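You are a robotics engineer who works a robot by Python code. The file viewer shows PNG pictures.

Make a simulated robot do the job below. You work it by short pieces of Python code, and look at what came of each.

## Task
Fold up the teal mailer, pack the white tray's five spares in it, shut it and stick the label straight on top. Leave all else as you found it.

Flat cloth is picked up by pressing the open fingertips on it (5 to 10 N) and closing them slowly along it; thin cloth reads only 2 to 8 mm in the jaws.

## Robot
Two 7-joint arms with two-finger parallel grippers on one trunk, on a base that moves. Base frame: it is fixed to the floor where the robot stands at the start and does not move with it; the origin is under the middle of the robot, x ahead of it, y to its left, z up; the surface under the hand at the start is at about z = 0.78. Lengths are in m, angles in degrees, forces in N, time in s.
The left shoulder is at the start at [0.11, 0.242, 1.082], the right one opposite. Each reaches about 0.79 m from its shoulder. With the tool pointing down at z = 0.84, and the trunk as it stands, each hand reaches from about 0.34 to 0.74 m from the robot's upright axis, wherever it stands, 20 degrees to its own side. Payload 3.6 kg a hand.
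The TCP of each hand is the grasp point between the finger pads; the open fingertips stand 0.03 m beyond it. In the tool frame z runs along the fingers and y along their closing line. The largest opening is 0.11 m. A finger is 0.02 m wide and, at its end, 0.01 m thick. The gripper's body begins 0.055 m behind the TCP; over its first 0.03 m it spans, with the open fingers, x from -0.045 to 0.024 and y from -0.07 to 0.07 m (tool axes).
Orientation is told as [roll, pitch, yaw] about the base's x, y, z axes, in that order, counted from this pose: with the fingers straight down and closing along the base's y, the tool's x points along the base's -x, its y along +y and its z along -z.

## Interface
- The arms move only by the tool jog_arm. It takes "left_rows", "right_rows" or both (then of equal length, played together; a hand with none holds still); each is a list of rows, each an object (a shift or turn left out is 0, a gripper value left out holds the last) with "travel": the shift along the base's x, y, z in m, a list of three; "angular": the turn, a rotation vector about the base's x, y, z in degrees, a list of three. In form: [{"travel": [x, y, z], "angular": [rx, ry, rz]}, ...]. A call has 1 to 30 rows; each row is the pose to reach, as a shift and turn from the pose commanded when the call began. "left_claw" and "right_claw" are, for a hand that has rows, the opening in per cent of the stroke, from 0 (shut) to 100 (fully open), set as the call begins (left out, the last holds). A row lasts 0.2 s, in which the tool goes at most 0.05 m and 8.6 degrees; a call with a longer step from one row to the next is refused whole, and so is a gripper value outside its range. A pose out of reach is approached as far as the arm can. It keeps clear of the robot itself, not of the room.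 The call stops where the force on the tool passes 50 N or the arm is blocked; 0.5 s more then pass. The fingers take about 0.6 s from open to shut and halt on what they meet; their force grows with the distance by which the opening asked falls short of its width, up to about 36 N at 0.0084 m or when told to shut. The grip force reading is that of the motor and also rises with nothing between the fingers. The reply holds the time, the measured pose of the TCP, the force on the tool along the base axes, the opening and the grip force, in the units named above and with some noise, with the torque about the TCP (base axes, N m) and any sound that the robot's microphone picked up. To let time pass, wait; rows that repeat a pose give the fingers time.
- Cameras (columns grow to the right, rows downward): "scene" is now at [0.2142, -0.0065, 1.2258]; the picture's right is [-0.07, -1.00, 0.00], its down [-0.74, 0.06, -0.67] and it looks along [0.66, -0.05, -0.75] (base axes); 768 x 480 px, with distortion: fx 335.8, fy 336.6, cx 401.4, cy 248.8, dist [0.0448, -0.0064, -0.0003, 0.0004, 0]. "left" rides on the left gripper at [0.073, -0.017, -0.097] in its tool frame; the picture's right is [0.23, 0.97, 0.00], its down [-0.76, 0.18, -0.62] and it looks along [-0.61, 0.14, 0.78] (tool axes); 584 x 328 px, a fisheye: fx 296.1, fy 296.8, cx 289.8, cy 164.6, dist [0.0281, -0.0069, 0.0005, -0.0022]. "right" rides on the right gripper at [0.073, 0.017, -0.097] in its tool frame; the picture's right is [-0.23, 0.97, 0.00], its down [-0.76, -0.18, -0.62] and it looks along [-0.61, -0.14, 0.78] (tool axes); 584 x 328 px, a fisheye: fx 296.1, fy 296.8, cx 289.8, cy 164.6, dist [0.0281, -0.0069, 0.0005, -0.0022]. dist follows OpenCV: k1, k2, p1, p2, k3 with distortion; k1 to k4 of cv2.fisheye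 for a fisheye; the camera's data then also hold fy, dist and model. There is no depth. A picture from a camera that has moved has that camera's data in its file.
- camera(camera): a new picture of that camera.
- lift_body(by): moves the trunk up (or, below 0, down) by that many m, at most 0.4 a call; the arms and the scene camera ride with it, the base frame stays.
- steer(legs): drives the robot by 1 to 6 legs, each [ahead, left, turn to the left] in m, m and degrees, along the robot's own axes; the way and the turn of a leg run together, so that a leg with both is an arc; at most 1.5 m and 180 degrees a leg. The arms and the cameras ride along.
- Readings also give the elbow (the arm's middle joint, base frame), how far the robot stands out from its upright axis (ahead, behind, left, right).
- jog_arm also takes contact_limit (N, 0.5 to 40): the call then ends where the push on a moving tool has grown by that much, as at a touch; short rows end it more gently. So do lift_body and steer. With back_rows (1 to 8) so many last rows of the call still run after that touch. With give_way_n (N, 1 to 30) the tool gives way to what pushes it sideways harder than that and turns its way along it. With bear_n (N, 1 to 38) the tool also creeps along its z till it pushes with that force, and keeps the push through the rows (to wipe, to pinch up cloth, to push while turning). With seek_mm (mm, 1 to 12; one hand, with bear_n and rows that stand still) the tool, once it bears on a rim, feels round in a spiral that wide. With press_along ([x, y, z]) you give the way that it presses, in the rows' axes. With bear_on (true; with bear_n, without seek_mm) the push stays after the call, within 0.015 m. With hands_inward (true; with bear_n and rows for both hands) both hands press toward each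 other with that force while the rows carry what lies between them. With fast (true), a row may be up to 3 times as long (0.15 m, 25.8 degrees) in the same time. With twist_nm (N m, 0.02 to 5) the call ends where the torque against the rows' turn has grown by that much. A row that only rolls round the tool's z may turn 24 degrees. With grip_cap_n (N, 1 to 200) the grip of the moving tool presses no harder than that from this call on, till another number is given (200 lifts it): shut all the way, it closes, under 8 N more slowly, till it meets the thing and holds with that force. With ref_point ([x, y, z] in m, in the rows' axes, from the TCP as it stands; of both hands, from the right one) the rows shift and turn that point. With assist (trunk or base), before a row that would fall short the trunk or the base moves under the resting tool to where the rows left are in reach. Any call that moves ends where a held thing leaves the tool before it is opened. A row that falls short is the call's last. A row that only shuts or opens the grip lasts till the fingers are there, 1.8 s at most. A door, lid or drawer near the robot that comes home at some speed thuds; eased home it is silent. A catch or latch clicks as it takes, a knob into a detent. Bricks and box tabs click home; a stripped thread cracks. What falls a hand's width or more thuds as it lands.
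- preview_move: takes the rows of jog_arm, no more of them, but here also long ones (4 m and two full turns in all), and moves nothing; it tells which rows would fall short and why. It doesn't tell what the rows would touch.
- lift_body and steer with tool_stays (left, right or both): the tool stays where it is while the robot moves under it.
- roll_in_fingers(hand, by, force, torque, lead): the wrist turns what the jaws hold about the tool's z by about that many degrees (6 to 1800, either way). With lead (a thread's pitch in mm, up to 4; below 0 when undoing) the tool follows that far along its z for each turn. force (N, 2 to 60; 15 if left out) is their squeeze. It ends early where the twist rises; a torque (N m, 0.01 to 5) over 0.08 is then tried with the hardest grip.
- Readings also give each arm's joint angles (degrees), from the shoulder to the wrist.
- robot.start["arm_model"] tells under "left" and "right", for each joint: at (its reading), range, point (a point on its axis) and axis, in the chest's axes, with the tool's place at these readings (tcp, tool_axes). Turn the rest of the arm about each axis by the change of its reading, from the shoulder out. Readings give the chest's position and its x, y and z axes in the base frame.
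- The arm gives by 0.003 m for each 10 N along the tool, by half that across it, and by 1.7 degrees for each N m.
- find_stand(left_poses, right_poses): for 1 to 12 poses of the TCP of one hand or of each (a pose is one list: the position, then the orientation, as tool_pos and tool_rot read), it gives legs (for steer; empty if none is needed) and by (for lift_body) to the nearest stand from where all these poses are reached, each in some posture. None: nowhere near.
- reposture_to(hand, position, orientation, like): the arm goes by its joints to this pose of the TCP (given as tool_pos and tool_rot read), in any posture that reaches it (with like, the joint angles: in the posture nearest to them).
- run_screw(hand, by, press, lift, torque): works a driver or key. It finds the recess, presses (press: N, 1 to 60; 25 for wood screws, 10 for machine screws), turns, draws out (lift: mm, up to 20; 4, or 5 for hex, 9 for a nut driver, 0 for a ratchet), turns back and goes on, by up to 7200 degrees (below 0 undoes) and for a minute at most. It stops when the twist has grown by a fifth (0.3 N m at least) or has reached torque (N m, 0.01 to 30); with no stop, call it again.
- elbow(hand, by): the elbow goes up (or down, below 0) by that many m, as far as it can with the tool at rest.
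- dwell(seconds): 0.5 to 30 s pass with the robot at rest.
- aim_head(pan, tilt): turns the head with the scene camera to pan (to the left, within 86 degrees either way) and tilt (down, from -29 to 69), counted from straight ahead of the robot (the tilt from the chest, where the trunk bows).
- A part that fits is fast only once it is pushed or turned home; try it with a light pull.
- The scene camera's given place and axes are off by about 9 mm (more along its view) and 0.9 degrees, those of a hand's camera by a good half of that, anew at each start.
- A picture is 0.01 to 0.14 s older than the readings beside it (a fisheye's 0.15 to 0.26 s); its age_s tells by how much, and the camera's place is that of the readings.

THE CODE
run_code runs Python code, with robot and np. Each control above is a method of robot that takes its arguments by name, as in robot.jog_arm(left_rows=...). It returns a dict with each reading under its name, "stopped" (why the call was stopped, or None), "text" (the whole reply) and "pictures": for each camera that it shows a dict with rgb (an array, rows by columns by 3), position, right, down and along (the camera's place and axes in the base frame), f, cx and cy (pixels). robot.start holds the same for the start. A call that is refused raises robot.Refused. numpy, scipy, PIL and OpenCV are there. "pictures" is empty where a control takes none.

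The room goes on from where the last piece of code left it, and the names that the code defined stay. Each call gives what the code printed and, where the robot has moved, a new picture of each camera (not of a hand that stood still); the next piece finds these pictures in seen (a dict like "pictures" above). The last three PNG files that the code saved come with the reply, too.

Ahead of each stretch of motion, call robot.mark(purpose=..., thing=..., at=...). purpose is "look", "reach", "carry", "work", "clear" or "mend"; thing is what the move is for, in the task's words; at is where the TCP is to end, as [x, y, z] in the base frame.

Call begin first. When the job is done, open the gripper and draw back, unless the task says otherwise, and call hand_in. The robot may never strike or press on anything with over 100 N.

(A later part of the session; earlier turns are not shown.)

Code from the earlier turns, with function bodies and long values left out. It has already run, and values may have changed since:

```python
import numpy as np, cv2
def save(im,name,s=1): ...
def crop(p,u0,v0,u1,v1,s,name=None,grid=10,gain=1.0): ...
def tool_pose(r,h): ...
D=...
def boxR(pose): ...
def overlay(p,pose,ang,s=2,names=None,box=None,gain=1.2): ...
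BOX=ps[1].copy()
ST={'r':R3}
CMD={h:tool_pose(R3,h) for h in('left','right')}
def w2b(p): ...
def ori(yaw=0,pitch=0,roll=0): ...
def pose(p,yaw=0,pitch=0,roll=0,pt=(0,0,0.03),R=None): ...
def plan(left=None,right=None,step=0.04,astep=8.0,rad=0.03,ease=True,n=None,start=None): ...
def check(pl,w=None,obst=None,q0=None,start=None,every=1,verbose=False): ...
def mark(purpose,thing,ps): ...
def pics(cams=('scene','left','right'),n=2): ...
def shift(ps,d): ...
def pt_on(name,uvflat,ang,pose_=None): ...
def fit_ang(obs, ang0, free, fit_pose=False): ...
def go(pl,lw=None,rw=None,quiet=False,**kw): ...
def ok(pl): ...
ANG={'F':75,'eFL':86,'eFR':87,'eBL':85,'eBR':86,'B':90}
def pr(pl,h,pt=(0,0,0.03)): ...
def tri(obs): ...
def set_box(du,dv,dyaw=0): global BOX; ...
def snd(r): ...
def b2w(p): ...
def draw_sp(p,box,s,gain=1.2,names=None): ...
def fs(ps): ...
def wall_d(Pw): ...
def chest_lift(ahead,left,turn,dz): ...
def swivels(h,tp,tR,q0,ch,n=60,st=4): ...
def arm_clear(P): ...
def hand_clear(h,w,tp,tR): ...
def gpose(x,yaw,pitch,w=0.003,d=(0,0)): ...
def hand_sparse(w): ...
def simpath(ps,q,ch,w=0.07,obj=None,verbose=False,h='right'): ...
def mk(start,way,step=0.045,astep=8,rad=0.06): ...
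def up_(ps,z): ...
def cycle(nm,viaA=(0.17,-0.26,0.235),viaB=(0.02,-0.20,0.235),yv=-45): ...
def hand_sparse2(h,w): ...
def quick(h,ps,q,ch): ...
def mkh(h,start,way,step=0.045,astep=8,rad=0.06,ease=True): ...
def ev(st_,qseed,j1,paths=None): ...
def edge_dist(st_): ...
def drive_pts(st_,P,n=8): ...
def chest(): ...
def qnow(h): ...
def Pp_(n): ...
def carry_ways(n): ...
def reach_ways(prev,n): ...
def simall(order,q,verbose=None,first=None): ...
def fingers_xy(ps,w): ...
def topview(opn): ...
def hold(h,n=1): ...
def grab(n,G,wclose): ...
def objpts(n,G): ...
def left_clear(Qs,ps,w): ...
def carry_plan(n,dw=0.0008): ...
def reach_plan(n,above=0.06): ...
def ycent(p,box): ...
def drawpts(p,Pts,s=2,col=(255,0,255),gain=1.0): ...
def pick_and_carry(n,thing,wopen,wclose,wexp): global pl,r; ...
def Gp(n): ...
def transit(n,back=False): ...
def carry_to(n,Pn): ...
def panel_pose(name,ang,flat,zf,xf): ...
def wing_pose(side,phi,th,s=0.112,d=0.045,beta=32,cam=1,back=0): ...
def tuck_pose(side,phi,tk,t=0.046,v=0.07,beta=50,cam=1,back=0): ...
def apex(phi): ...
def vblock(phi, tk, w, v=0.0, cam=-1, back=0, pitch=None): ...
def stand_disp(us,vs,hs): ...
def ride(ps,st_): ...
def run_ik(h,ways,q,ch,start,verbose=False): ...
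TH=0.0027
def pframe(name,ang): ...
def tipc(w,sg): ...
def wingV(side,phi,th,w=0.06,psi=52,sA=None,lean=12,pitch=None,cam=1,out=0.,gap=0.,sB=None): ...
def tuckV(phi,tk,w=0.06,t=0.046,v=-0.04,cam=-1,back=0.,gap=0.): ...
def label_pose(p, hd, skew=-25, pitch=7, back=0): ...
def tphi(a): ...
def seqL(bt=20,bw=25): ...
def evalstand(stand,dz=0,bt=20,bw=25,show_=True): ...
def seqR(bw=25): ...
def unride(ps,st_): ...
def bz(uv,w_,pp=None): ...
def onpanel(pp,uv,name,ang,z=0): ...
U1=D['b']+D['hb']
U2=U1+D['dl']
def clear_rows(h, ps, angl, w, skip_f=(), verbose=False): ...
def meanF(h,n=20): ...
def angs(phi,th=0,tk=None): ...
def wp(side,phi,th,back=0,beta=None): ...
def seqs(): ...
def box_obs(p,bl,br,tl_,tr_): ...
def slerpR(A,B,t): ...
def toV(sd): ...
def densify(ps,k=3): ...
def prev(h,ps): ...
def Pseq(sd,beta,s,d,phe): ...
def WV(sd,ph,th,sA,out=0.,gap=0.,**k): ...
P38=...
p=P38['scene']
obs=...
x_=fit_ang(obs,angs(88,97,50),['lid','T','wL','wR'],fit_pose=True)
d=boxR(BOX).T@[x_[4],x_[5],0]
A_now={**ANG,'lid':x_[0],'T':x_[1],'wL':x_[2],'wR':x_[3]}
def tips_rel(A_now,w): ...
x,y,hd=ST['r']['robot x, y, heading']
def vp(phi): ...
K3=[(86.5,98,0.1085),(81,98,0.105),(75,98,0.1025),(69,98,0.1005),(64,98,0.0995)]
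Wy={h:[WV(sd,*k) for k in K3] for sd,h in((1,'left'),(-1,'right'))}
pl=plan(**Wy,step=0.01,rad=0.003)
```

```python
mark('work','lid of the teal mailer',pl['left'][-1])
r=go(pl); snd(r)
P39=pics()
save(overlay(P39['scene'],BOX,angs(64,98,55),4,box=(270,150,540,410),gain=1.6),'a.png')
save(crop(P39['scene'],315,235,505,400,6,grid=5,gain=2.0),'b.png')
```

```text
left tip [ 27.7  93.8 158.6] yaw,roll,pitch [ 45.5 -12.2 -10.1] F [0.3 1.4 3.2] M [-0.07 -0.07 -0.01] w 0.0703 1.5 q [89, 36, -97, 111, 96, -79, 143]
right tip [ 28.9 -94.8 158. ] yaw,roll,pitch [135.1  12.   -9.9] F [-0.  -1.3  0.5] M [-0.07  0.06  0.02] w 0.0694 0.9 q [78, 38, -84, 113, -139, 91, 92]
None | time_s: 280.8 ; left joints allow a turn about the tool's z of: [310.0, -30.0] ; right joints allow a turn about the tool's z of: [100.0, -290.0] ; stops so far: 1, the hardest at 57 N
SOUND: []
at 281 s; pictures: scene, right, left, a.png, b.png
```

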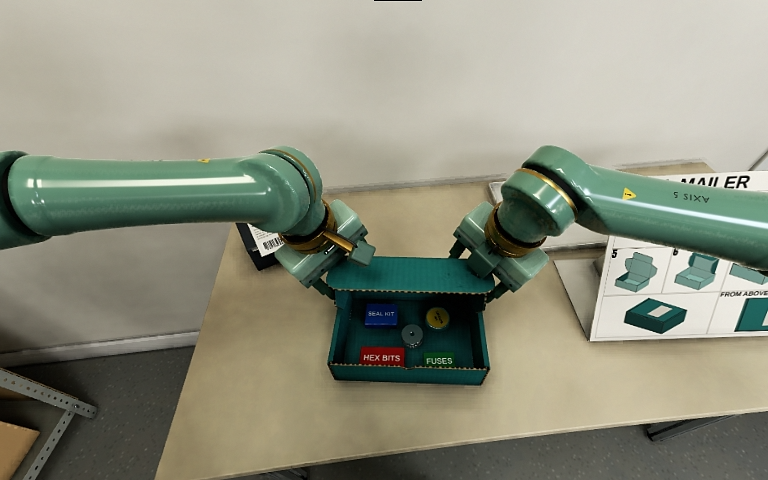

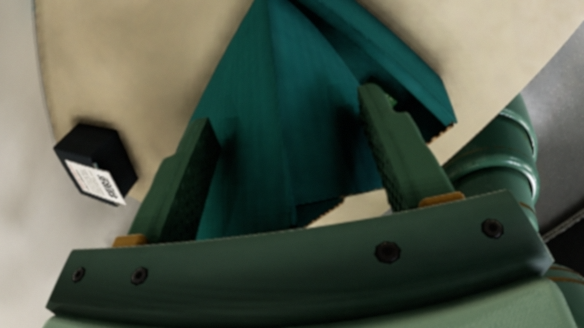

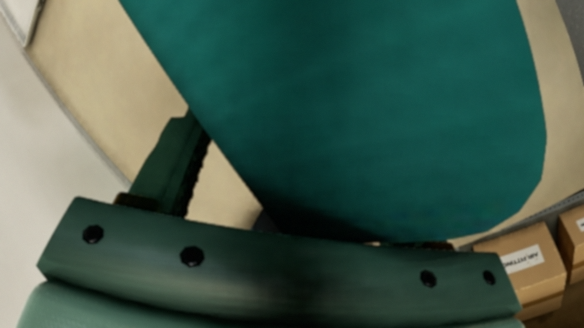

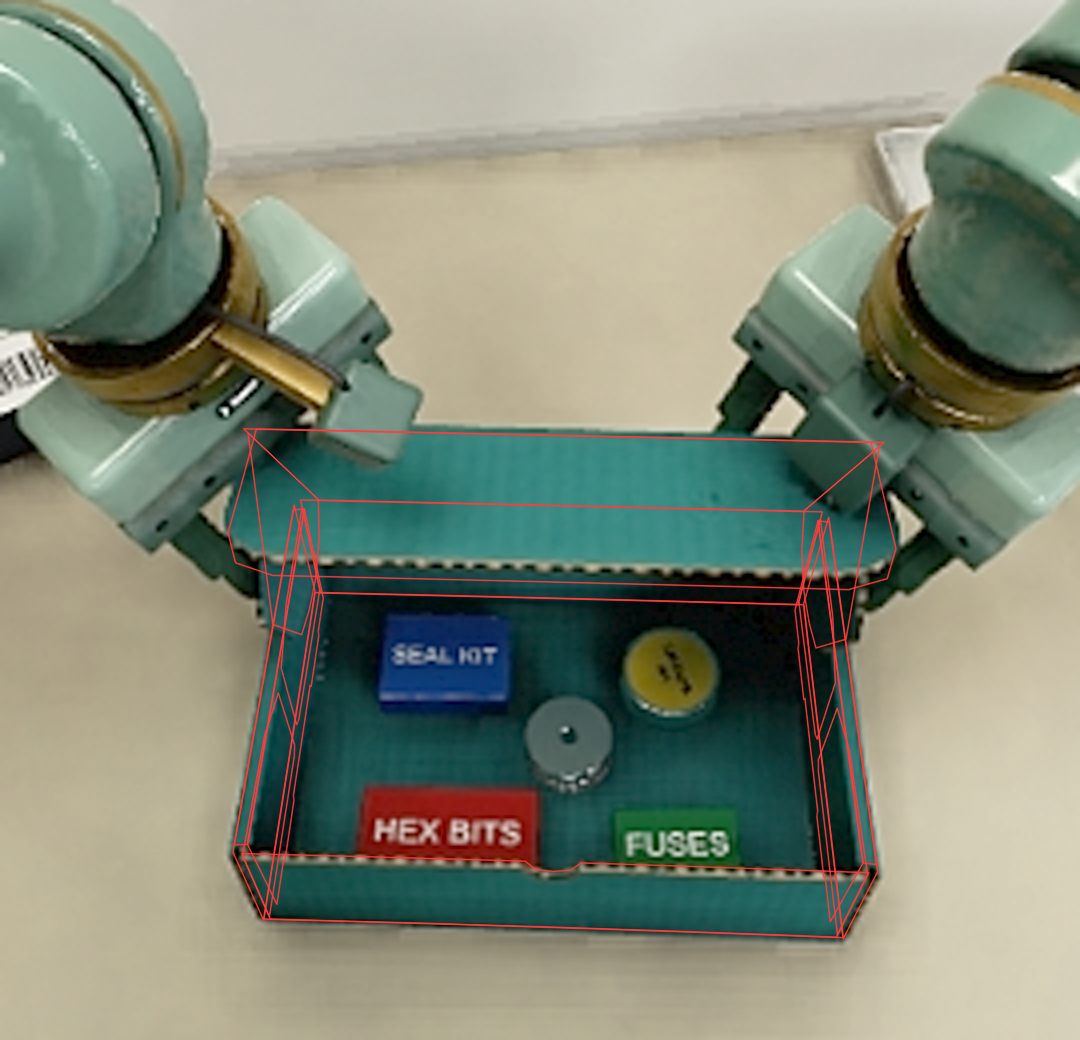

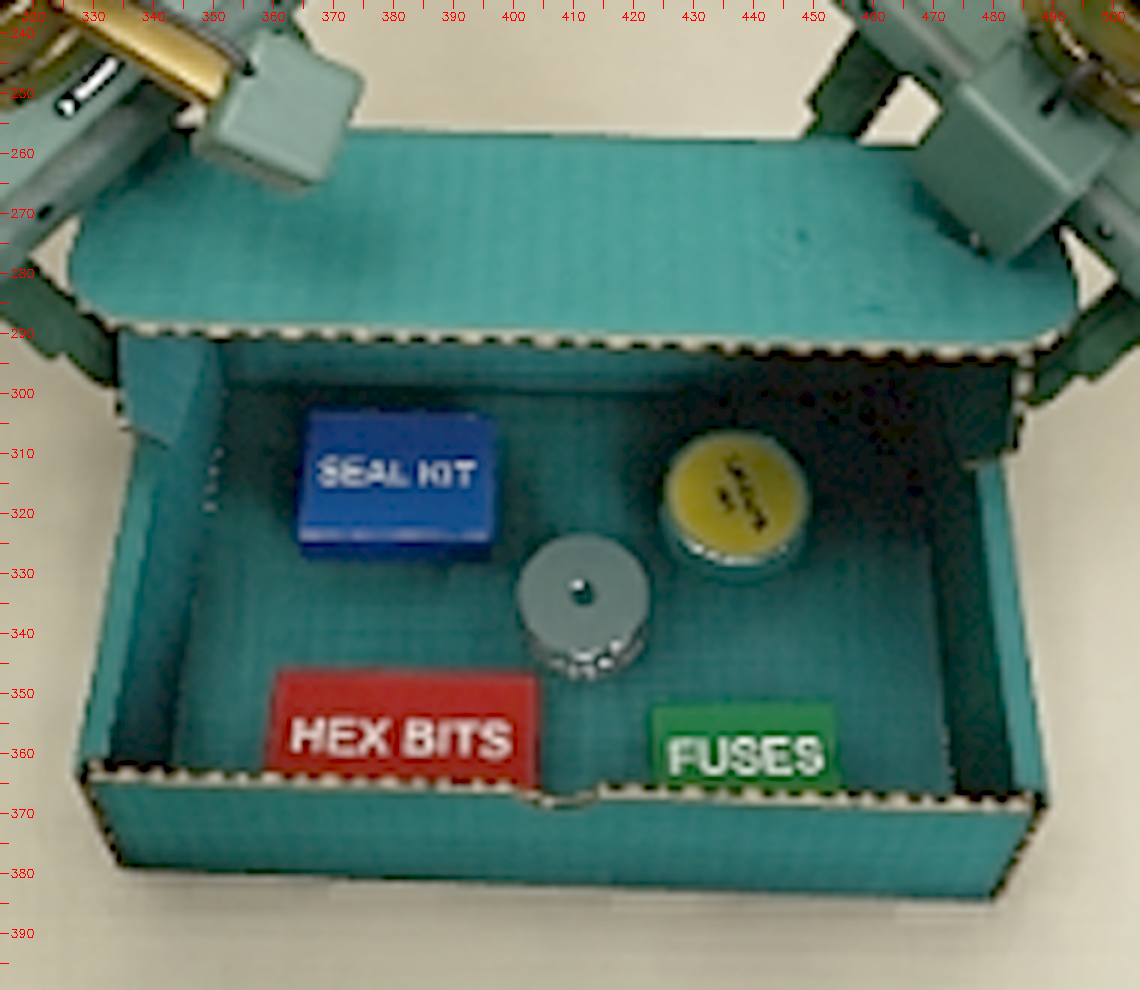

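```python
K4=[(59,99,0.0985),(53,98.5,0.098),(47,96,0.0975),(42,92,0.097),(38,87,0.097)]
Wy={h:[WV(sd,*k) for k in K4] for sd,h in((1,'left'),(-1,'right'))}
for k in K4: ps=WV(1,*k); print(k,wingV.info,clear_rows('left',[ps],[angs(*k[:2])],0.07,('wL','wR','lid')))
pl=plan(**Wy,step=0.009,rad=0.003); print(len(pl['left']))
if ok(pl):
    mark('work','lid of the teal mailer',pl['left'][-1])
    r=go(pl); snd(r)
    P40=pics()
    save(overlay(P40['scene'],BOX,angs(38,88,50),4,box=(270,170,540,410),gain=1.6),'a.png')
    save(np.vstack([crop(P40[h],0,0,584,328,2,grid=0,gain=2.2) for h in('left','right')]),'b.png')
```

```text
(59, 99, 0.0985) {'B': array([ 0.0906,  0.0611, -0.0027]), 'A': array([ 0.0985,  0.0474, -0.0027])} {'fing': (0.0166, 0), 'body': (0.0058, 0)}
(53, 98.5, 0.098) {'B': array([ 0.0852,  0.0617, -0.0027]), 'A': array([ 0.098 ,  0.0463, -0.0027])} {'fing': (0.017, 0), 'body': (0.0083, 0)}
(47, 96, 0.0975) {'B': array([ 0.08  ,  0.0639, -0.0027]), 'A': array([ 0.0975,  0.0447, -0.0027])} {'fing': (0.0189, 0), 'body': (0.011, 0)}
(42, 92, 0.097) {'B': array([ 0.0757,  0.0671, -0.0027]), 'A': array([ 0.097 ,  0.0431, -0.0027])} {'fing': (0.0222, 0), 'body': (0.0126, 0)}
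(38, 87, 0.097) {'B': array([ 0.0727,  0.0708, -0.0027]), 'A': array([ 0.097 ,  0.0418, -0.0027])} {'fing': (0.0249, 0), 'body': (0.0157, 0)}
7
left tip [ 13.2 103.1 115.3] yaw,roll,pitch [ 45.5 -12.2 -11.7] F [ 2.5 -0.2  1.8] M [-0.05 -0.1   0.08] w 0.07 1.0 q [83, 38, -99, 113, 86, -76, 145]
right tip [  12.9 -102.1  116.1] yaw,roll,pitch [135.   12.  -11.6] F [ 0.3 -0.3  0.1] M [0.01 0.03 0.  ] w 0.0697 0.0 q [72, 41, -86, 115, -145, 86, 95]
None | time_s: 282.8 ; left joints allow a turn about the tool's z of: [320.0, -20.0] ; right joints allow a turn about the tool's z of: [90.0, -310.0] ; stops so far: 1, the hardest at 57 N
SOUND: []
at 283 s; pictures: scene, right, left, a.png, b.png
```

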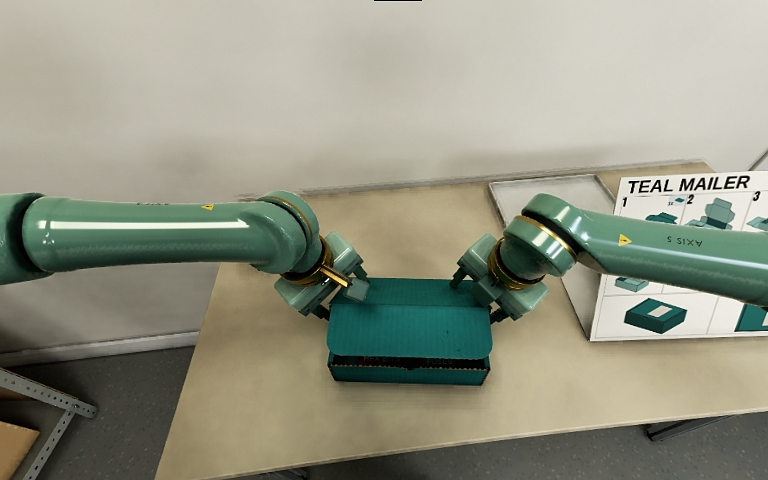

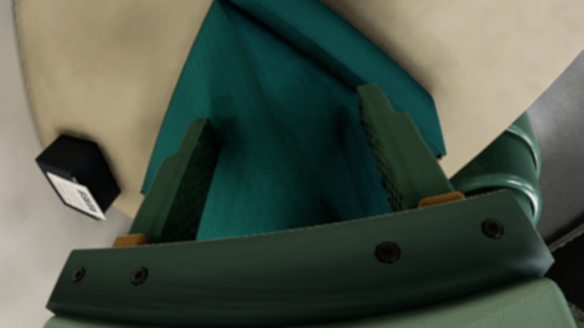

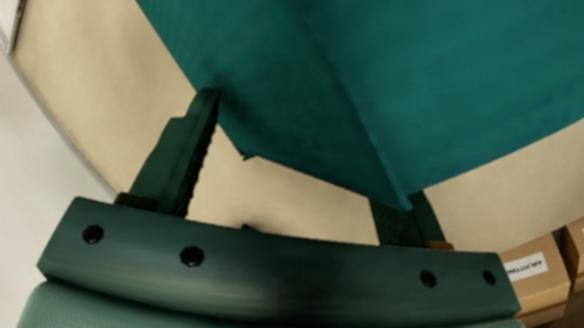

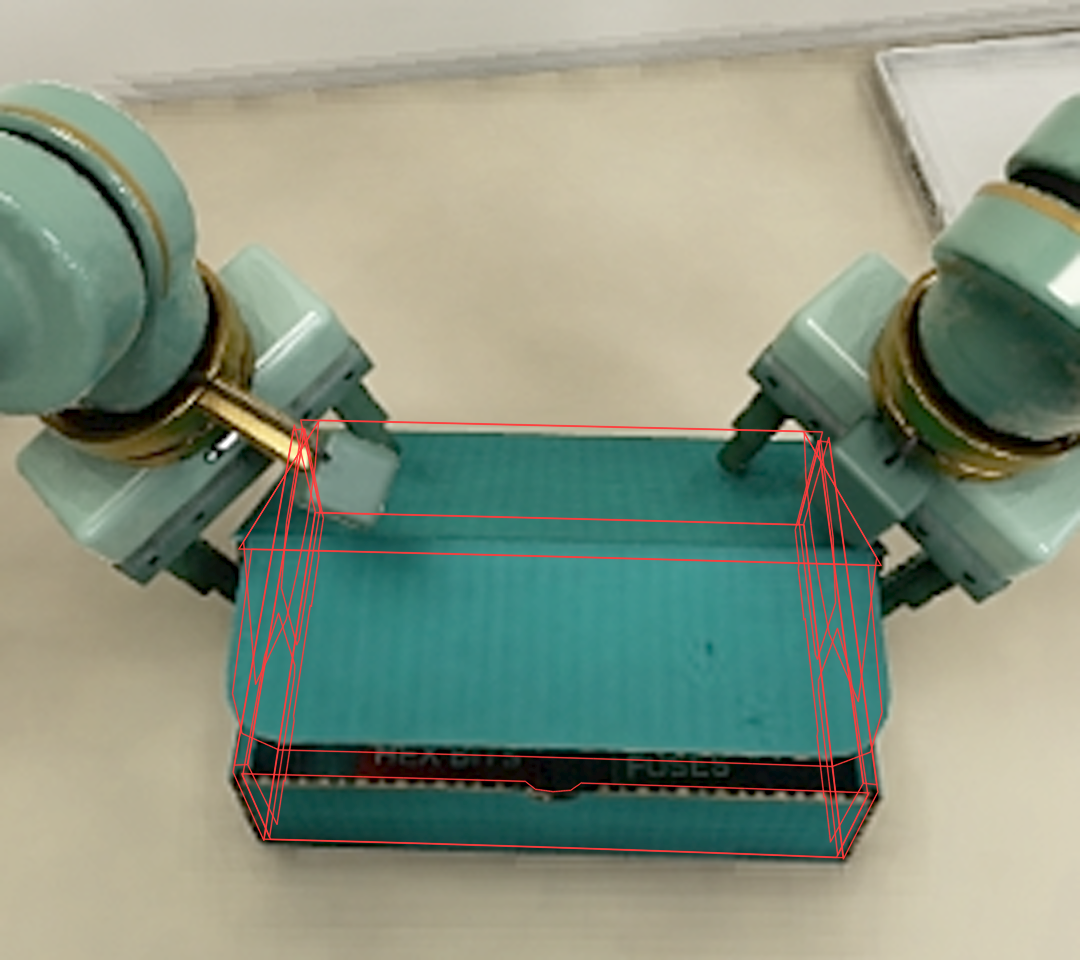

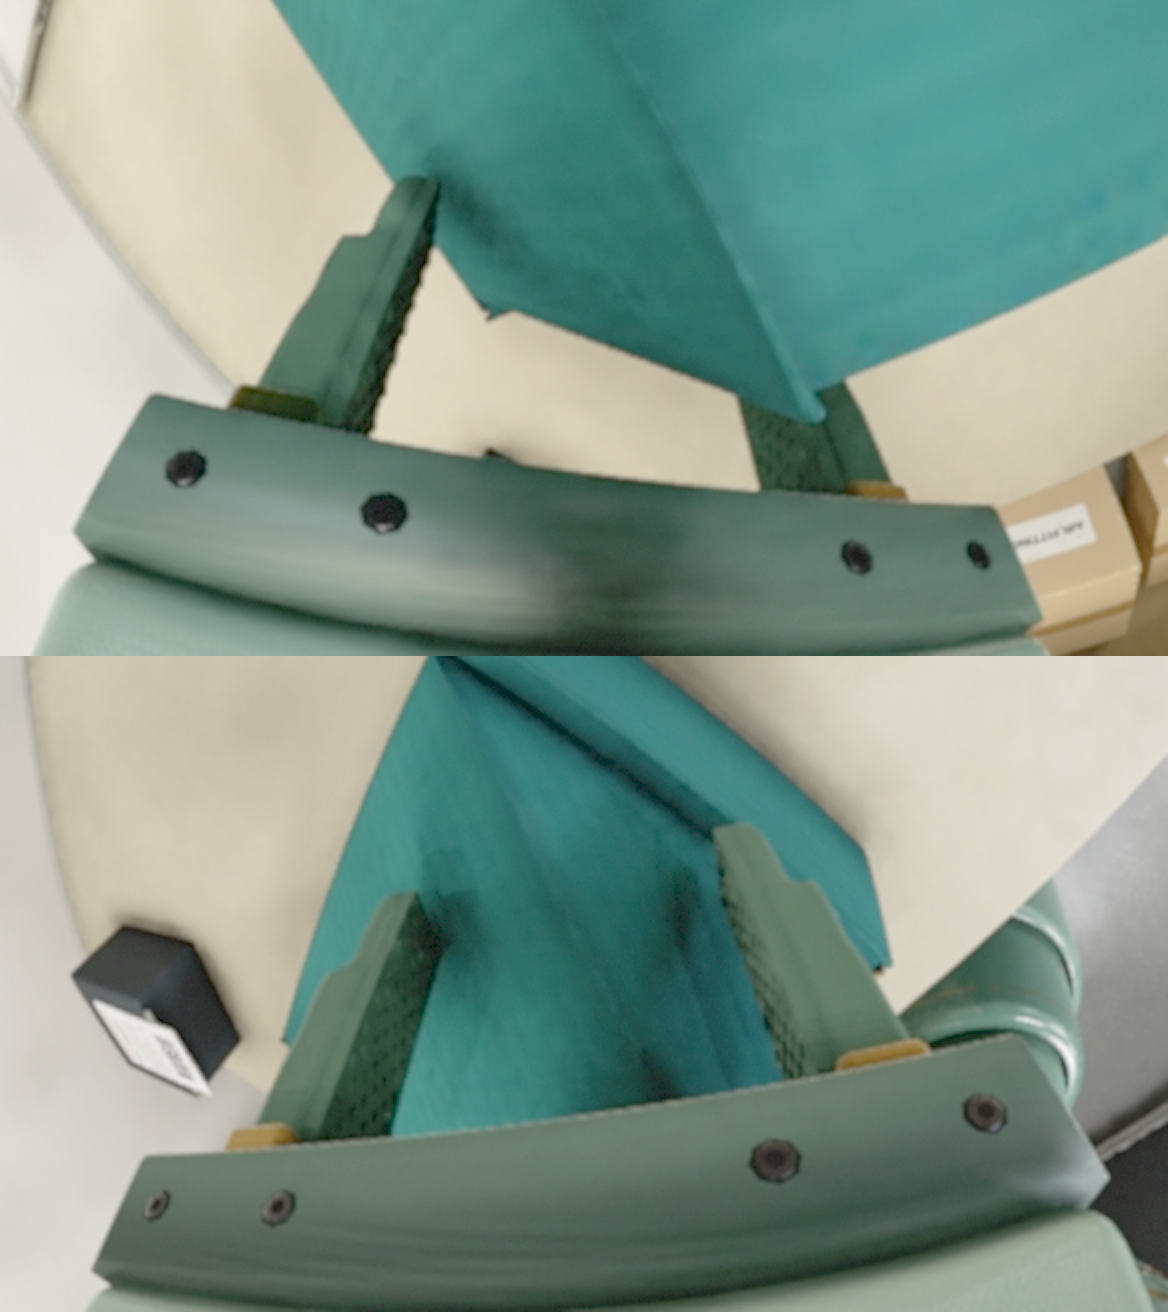

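```python
p=P40['scene']
save(crop(p,320,268,414,392,7,grid=5,gain=2.0),'a.png'); save(crop(p,406,268,500,392,7,grid=5,gain=2.0),'b.png')
```

```text
at 283 s; pictures: a.png, b.png
```

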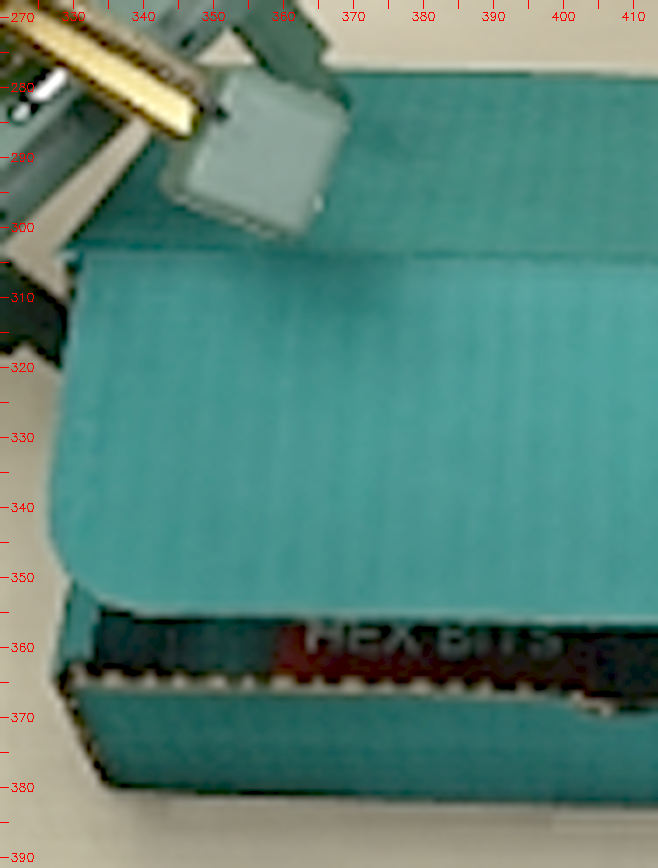

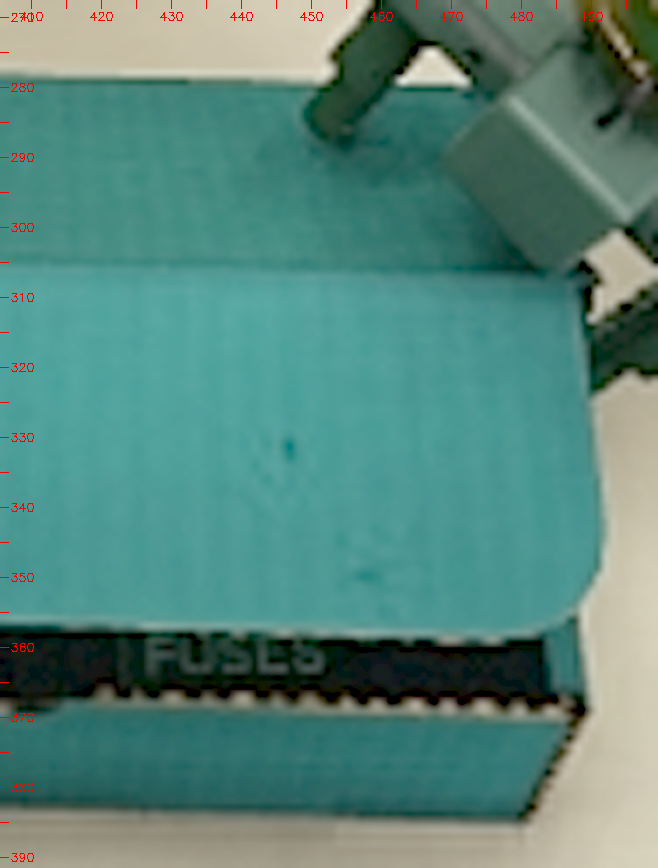

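```python
obs=box_obs(p,(334.7,380.2),(480.6,384.8),(327,364.6),(489.6,368.6))+[(p,'T',(U2+0.0685,0,-0.0027),(408.5,356.8)),(p,'lid',(U2,0.1155,-0.002),(328,302.7)),(p,'lid',(U2,-0.1155,-0.002),(490.3,306.8)),(p,'lid',(U2,0,-0.0027),(409.3,305.2)),(p,'lid',(U1,0,-0.0027),(410.3,278.6)),
   (P40['left'],'lid',(U2,0.1155,-0.002),(411,209)),(P40['left'],'B',(U1,0.1225,-0.002),(245,158.5))]
x_=fit_ang(obs,{**angs(40,88,50),'B':90},['lid','T','B'],fit_pose=True); d=boxR(BOX).T@[x_[3],x_[4],0]
print('phi',180-x_[0]-x_[2],'shift',d,x_[5])
for nm,o in(('corner',[(p,(328,302.7)),(P40['left'],(411,209))]),):
    X,e=tri(o); print(nm,w2b(X).round(4),e)
A_now={**ANG,'lid':x_[0],'T':x_[1],'B':x_[2],'wL':88,'wR':88}
Bs=BOX.copy(); set_box(d[0],d[1],x_[5]); tips_rel(A_now,0.07); print(w2b(pt_on('lid',(U1,0,0),A_now)),w2b(pt_on('lid',(U2,0,-0.0027),A_now)),w2b(pt_on('T',(U2+0.0685,0,-0.0027),A_now)))
```

```text
{'lid': np.float64(48.3), 'T': np.float64(57.9), 'B': np.float64(90.7)} [-7.00e-04 -1.00e-04  4.83e-01] [-0.   0.8  1.  -0.4  0.7 -0.  -0.  -0.4  0.1  0.  -0.3  0.5  1.3 -0.6
 -0.1 -1.1 -1.2 -2.1  1.6  1.  -3.8 -0.8]
phi 40.98473003909784 shift [-0.0007293   0.00010176  0.        ] 0.48300769729405163
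corner [-0.0386  0.1148  0.185 ] [array([0.1, 0.2]), array([-0.6,  0.9])]
left A on wing [90.5 44.  -4.3] B on lid [68.7 71.8 -1.9]
right A on wing [ 92.6 -44.7  -3.5] B on lid [ 70.4 -71.3  -1.2]
[ 8.13963355e-02 -1.26106566e-17  7.89935897e-02] [-3.68594679e-02 -5.67468385e-18  1.85313178e-01] [-1.04949011e-01 -6.67212751e-18  1.65915082e-01]
at 283 s; pictures: none, as the robot has not moved
```

```python
BOX[:]=Bs; set_box(-0.0008,0.0001,0.3); ANG['B']=90.5; PHN=41.0
def lidB(phi,yaw,lean,pitch,sB,vB,w=0.07,pen=0.0008):
    # left hand: its rear/inner fingertip rests on the lid's outer face
    R=ori(yaw,pitch,-lean); Rl,tl=pframe('lid',angs(phi,88)); sg=1 if R[:,1]@(boxR(BOX)@[0.7,-0.7,0])>0 else -1
    Bq=tipc(w,sg)@R.T; c=Bq.mean(0); b=Bq[np.argmax(Bq@Rl[:,2])]
    return (np.linalg.solve(Rl.T,[Rl[:,0]@(tl-c)+U1+sB,Rl[:,1]@(tl-c)+vB,Rl[:,2]@(tl-b)-TH+pen]),R)
tp,tR=CMD['left']; Rl,tl=pframe('lid',angs(PHN,88)); sg=1 if tR[:,1]@(boxR(BOX)@[0.7,-0.7,0])>0 else -1
Bq=(tipc(0.07,sg)@tR.T+tp-tl)@Rl-[U1,0,0]; print(Bq.round(4),Bq.mean(0).round(4)); SB,VB=Bq.mean(0)[:2]; PEN=Bq[:,2].max()+TH; print(PEN)
WT=0.10; VR=-0.025
def tuckA(phi,tk,t=0.046,pitch=-5,off=0.,v=None):
    R=ori(90,pitch,0); A=w2b(pt_on('T',(U2+t,VR if v is None else v,-TH-off),angs(phi,88,tk))).ravel()
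    sg=1 if R[:,1]@boxR(BOX)[:,0]<0 else -1
    return pose(A,R=R,pt=(0,sg*WT/2,0.03))
Rw_=[shift(CMD['right'],(0.002,-0.006,0.03)),shift(tuckA(PHN,50),(0.012,-0.075,0.026)),shift(tuckA(PHN,50),(0,-0.01,0.02)),tuckA(PHN,50,off=0.004)]
Rw_[1]=(Rw_[1][0],slerpR(CMD['right'][1],Rw_[1][1],0.55))
Lw_=[lidB(PHN,25,11,-9,SB,VB,pen=PEN),lidB(PHN,5,8,-6,SB,VB,pen=PEN)]
pl=plan(left=Lw_,right=Rw_,step=0.03,rad=0.015); n=len(pl['left'])
tk_=[56,64,73,82,91,99,105,109,110]
pl['right']+=[tuckA(PHN,a) for a in tk_]; pl['left']+=[Lw_[-1]]*len(tk_)
al_=[angs(PHN,88,50)]*n+[angs(PHN,88,a) for a in tk_]
print(n,len(pl['left']),ok(pl)); pr(pl,'right'); pr({'l':[CMD['left']]+pl['left'][:n]},'l')
print('R transfer',clear_rows('right',densify(pl['right'][:n-1]),[al_[0]]*60,WT),'R fold',clear_rows('right',pl['right'][n:],al_[n:],WT,('T',)),'L',clear_rows('left',pl['left'],al_,0.07,('lid',)))
check(pl,w={'left':0.07,'right':WT})
```

```text
[[ 0.0582  0.0843 -0.0114]
 [ 0.0551  0.0773 -0.0179]
 [ 0.0692  0.0705 -0.0019]
 [ 0.0661  0.0636 -0.0084]] [ 0.0622  0.0739 -0.0099]
0.0008142744527109402
9 18 True
[  14.7 -104.8  129.7] [134.7  11.9 -11.6]
[   9.8 -106.3  156.4] [130.5  10.7 -11.4]
[  -0.5 -103.3  175.1] [123.4   8.5 -10.8]
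[ -11.1 -100.2  193.6] [116.3   6.4 -10. ]
[-20.3 -92.4 207. ] [109.1   4.4  -8.9]
[-25.9 -72.1 206.9] [102.    2.6  -7.6]
[-30.9 -49.8 204.6] [94.8  1.  -6.1]
[-34.5 -31.1 196.6] [90.1  0.  -5. ]
[-35.  -25.  187.1] [90.  0. -5.]
[-33.6 -25.  178.4] [90.  0. -5.]
[-31.9 -25.  172.2] [90.  0. -5.]
[-28.9 -25.  165.6] [90.  0. -5.]
[-25.  -25.  159.5] [90.  0. -5.]
[-20.1 -25.  154.2] [90.  0. -5.]
[-15.1 -25.  150.1] [90.  0. -5.]
[-11.1 -25.  147.5] [90.  0. -5.]
[ -8.2 -25.  146. ] [90.  0. -5.]
[ -7.5 -25.  145.7] [90.  0. -5.]
[ 14.9 101.7 115.8] [ 44.7 -12.1 -11.5]
[ 16.3 102.7 116.1] [ 42.1 -12.  -11.1]
[ 19.3 104.7 116.8] [ 36.9 -11.7 -10.4]
[ 22.2 106.8 117.4] [ 31.7 -11.5  -9.8]
[ 25.2 108.6 118.1] [ 26.5 -11.1  -9.1]
[ 28.3 110.  118.8] [ 21.4 -10.5  -8.3]
[ 31.4 111.1 119.6] [16.2 -9.8 -7.6]
[ 34.5 112.1 120.4] [11.1 -9.  -6.8]
[ 37.1 113.  121. ] [ 7.  -8.4 -6.3]
[ 38.4 113.4 121.4] [ 5. -8. -6.]
R transfer {'fing': (0.0053, 9), 'body': (0.0224, 0)} R fold {'fing': (0.0227, 8), 'body': (0.0452, 8)} L {'fing': (0.0063, 0), 'body': (0.0121, 0)}
18 rows {'l_ik': (-0.0, 17), 'l_low': (0.184, 0), 'r_ik': (-0.0, 17), 'board': (0.143, 0), 'r_low': (0.197, 0), 'hands': (0.047, 17)} {'left': [86, 34, -99, 103, 99, -81, 98], 'right': [77, 19, -85, 104, -151, 114, 137]}
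at 283 s; pictures: scene
```

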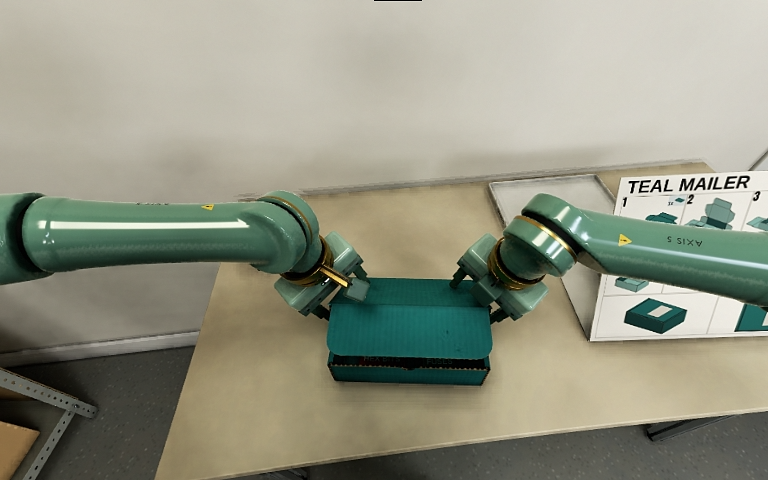

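```python
def lidB(phi,yaw,lean,pitch,sB,vB,w=0.07,pen=0.0008):
    R=ori(yaw,pitch,-lean); Rl,tl=pframe('lid',angs(phi,88)); sg=1 if R[:,1]@(boxR(BOX)@[0.7,-0.7,0])>0 else -1
    Bq=tipc(w,sg)@R.T; c=Bq[2]; b=Bq[np.argmax(Bq@Rl[:,2])]
    return (np.linalg.solve(Rl.T,[Rl[:,0]@(tl-c)+U1+sB,Rl[:,1]@(tl-c)+vB,Rl[:,2]@(tl-b)-TH+pen]),R)
SB,VB=Bq[2][:2]
Rw_=[shift(CMD['right'],(0.002,-0.009,0.03)),shift(tuckA(PHN,50),(0.014,-0.092,0.03)),shift(tuckA(PHN,50),(0,-0.01,0.02)),tuckA(PHN,50,off=0.004)]
Rw_[1]=(Rw_[1][0],slerpR(CMD['right'][1],Rw_[1][1],0.5))
Lw_=[lidB(PHN,45-40*t,12-4*t,-11.5+5.5*t,SB,VB,pen=PEN) for t in(0.25,0.5,0.75,1)]
pl=plan(left=Lw_,right=Rw_,step=0.03,rad=0.012); n=len(pl['left'])
pl['right']+=[tuckA(PHN,a) for a in tk_]; pl['left']+=[Lw_[-1]]*len(tk_)
al_=[angs(PHN,88,50)]*n+[angs(PHN,88,a) for a in tk_]
c1=clear_rows('right',densify(pl['right'][:n-1]),[al_[0]]*60,WT); print(n,c1,clear_rows('left',pl['left'],al_,0.07,('lid',)))
print([((tipc(0.07,sg)[2]@p_[1].T+p_[0]-tl)@Rl-[U1,0,0]).round(4).tolist() for p_ in pl['left'][:n:2]])
check(pl,w={'left':0.07,'right':WT})
if ok(pl) and c1['fing'][0]>0.007:
    mark('work','tuck flap of the teal mailer',pl['right'][-1])
    r=go(pl,rw=WT); snd(r)
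    P41=pics()
    save(overlay(P41['scene'],BOX,angs(PHN,88,110),4,box=(270,170,540,410),gain=1.6),'a.png')
    save(np.vstack([overlay(P41[h],BOX,angs(PHN,88,110),2,names=['T','lid','wL','wR','sL','sR','F'],gain=2.0) for h in('left','right')]),'b.png')
```

```text
9 {'fing': (0.0165, 21), 'body': (0.0225, 0)} {'fing': (0.006, 0), 'body': (0.012, 0)}
[[0.0692, 0.0704, -0.0019], [0.0692, 0.0704, -0.0019], [0.0692, 0.0704, -0.0019], [0.0692, 0.0704, -0.0019], [0.0692, 0.0705, -0.0019]]
18 rows {'l_ik': (-0.0, 17), 'l_low': (0.184, 0), 'r_ik': (-0.0, 17), 'board': (0.142, 0), 'r_low': (0.197, 0), 'hands': (0.039, 16)} {'left': [86, 33, -99, 103, 99, -81, 99], 'right': [77, 19, -85, 104, -151, 114, 137]}
left tip [ 38.3 107.8 122. ] yaw,roll,pitch [ 5.3 -8.2 -6.2] F [2.1 0.4 2.9] M [-0.08 -0.06  0.05] w 0.0698 0.5 q [86, 34, -99, 104, 98, -81, 100]
right tip [ -9.7 -25.  145.8] yaw,roll,pitch [90.1  0.2 -4.3] F [-3.   0.6  1.4] M [0.01 0.17 0.01] w 0.1001 1.3 q [78, 19, -87, 105, -147, 111, 139]
None | time_s: 286.6 ; left joints allow a turn about the tool's z of: [270.0, -70.0] ; right joints allow a turn about the tool's z of: [40.0, -330.0] ; stops so far: 1, the hardest at 57 N
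SOUND: []
at 287 s; pictures: scene, right, left, a.png, b.png
```

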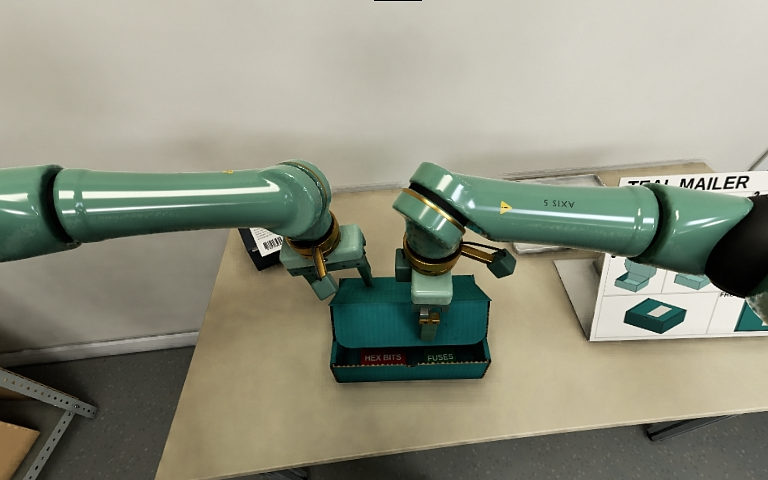

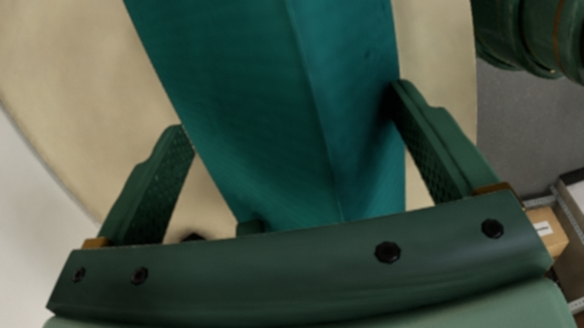

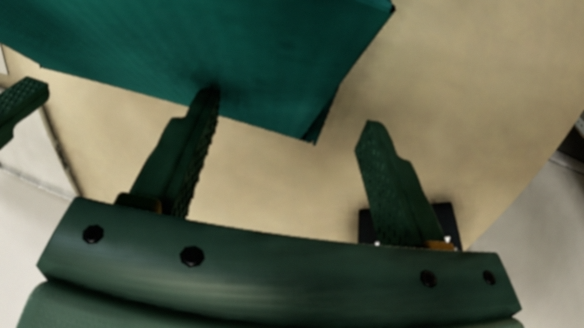

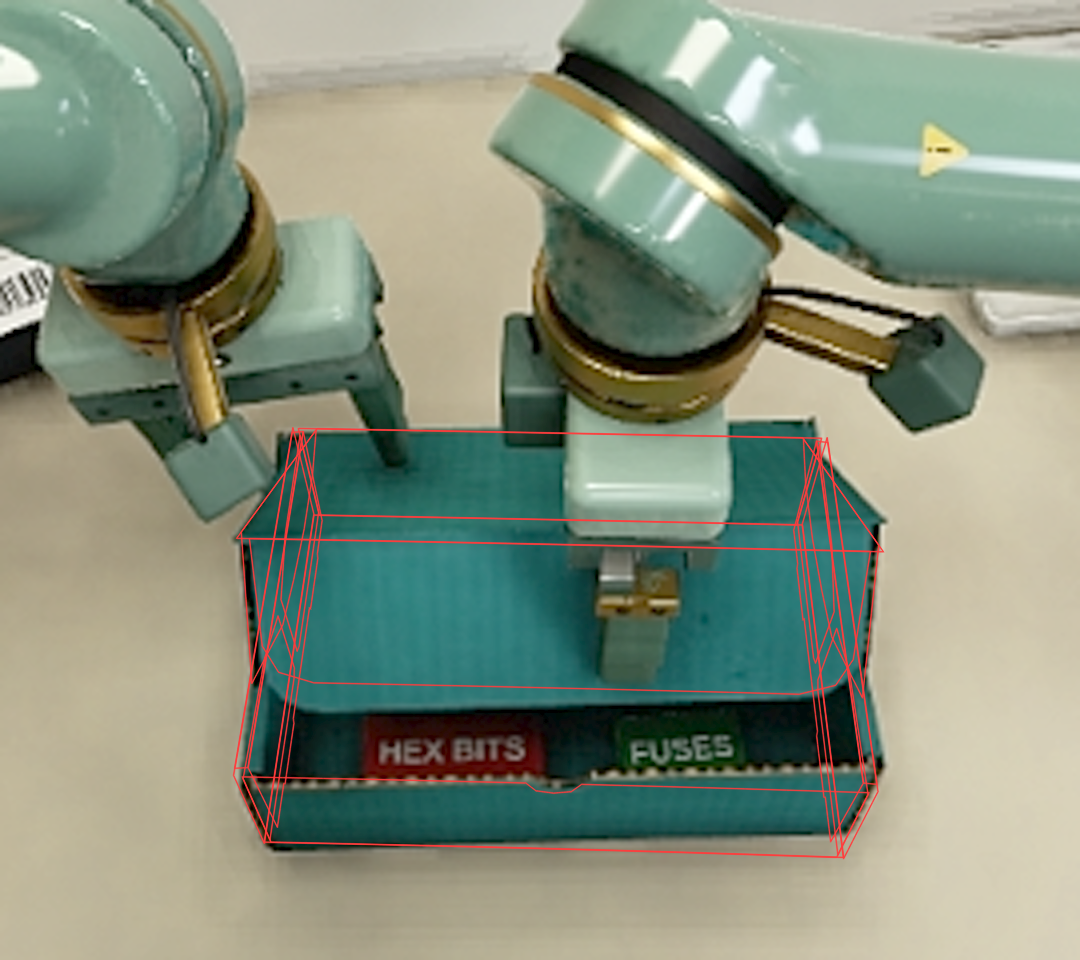

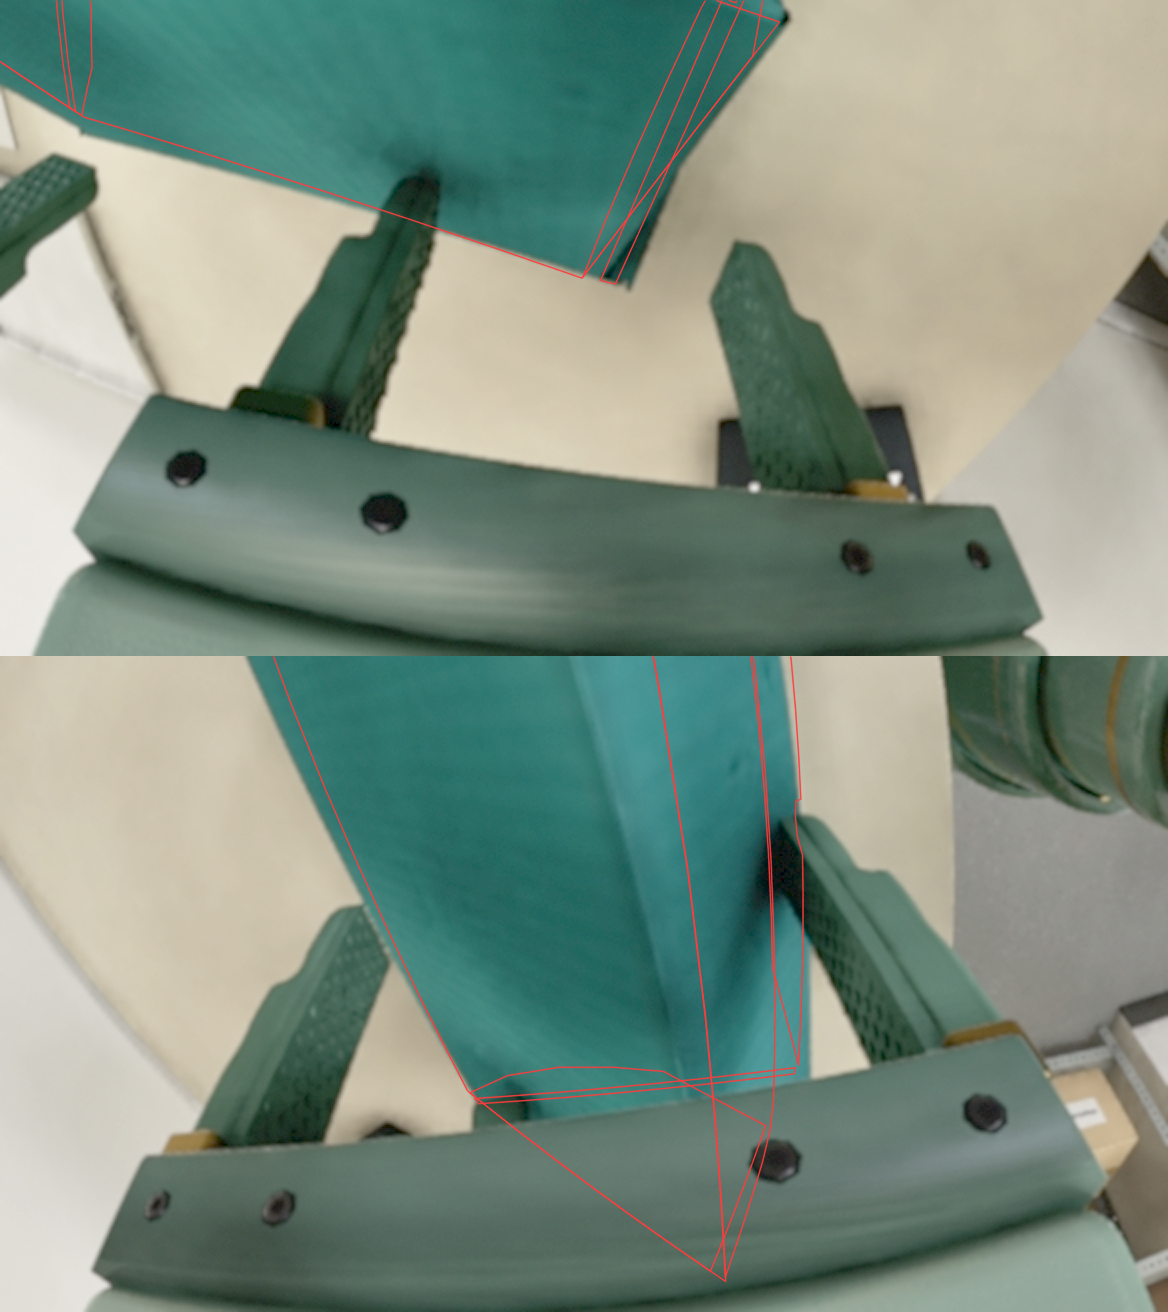

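```python
p=P41['scene']
save(crop(p,322,268,414,390,7,grid=5,gain=2.0),'a.png'); save(crop(p,408,268,500,390,7,grid=5,gain=2.0),'b.png')
```

```text
at 287 s; pictures: a.png, b.png
```

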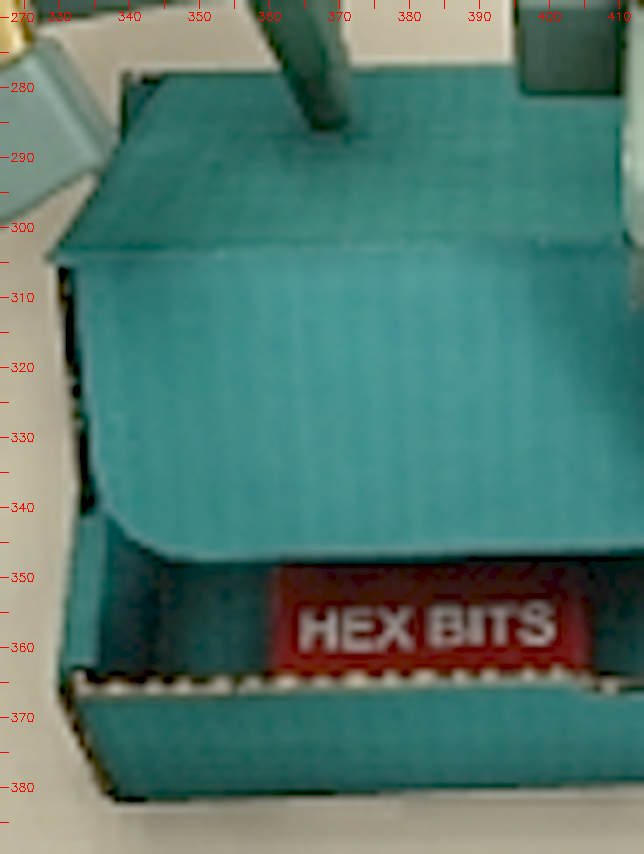

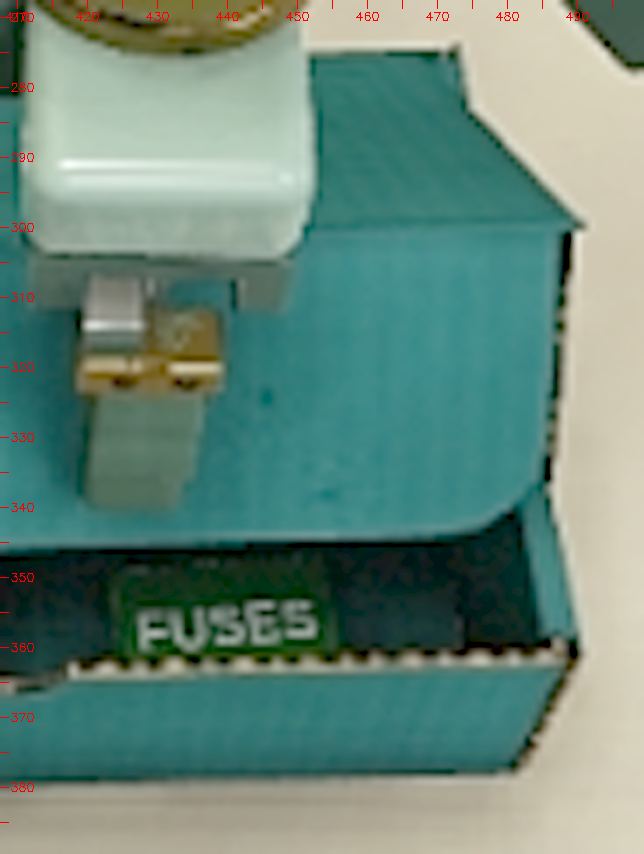

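```python
obs=box_obs(p,(337.3,382.2),(481.7,377.7),(329.7,366),(490.6,361))+[(p,'T',(U2+0.0685,0,-0.0027),(410,346)),(p,'lid',(U2,0.1155,-0.002),(327.8,304.8)),(p,'lid',(U2,-0.1155,-0.002),(491.3,299.8)),(p,'lid',(U1,0.03,-0.0027),(390,277)),
  (p,'wL',(U1+0.1285,0.182,-0.001),(334.3,340.5)),(p,'wR',(U1+0.1285,-0.182,-0.001),(485.6,336.5)),(P41['left'],'lid',(U2,0.1155,-0.002),(393.5,8.5))]
x_=fit_ang(obs,angs(41,88,98),['lid','T','wL','wR'],fit_pose=True); d=boxR(BOX).T@[x_[4],x_[5],0]
PHN=180-x_[0]-ANG['B']; TKN=x_[1]; print('phi',PHN,'shift',d,x_[6])
set_box(d[0],d[1],x_[6])
def right_rel(phi,tk,w):
    tp,tR=tool_pose(ST['r'],'right'); Rt,tt=pframe('T',angs(phi,88,tk)); Rl,tl=pframe('lid',angs(phi,88,tk)); sg=1 if tR[:,1]@boxR(BOX)[:,0]<0 else -1
    print('A on tuck',(((tipc(w,sg)@tR.T+tp-tt)@Rt-[U2,0,0])*1000).round(1).tolist()); print('B on lid',(((tipc(w,-sg)@tR.T+tp-tl)@Rl-[U1,0,0])*1000).round(1).tolist())
right_rel(PHN,TKN,0.10)
pr({'l':[CMD['right'],tuckV(PHN,TKN,0.10,v=-0.025)]},'l')
```

```text
{'lid': np.float64(48.4), 'T': np.float64(98.5), 'wL': np.float64(89.4), 'wR': np.float64(88.3)} [3.60e-03 2.20e-03 3.21e+00] [-0.9  0.2  0.7  0.2 -0.1  0.1 -0.3  0.2  0.4 -0.   0.4 -0.7 -0.6 -0.3
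  0.2 -1.9  0.   0.9  0.   0.4 -0.  -0.1]
phi 41.05392341384356 shift [0.00405255 0.00123861 0.        ] 3.2100143782196953
A on tuck [[49.0, -12.7, 0.1], [54.9, -12.2, -7.9], [49.6, -32.7, -0.7], [55.6, -32.2, -8.7]]
B on lid [[81.5, -18.1, -22.7], [74.5, -18.6, -29.8], [82.3, -38.1, -21.9], [75.2, -38.6, -29.0]]
[-13.  -25.6 145.7] [86.8 -0.3 -5. ]
[-16.3 -25.  135.7] [90.  0. 12.]
at 287 s; pictures: none, as the robot has not moved
```

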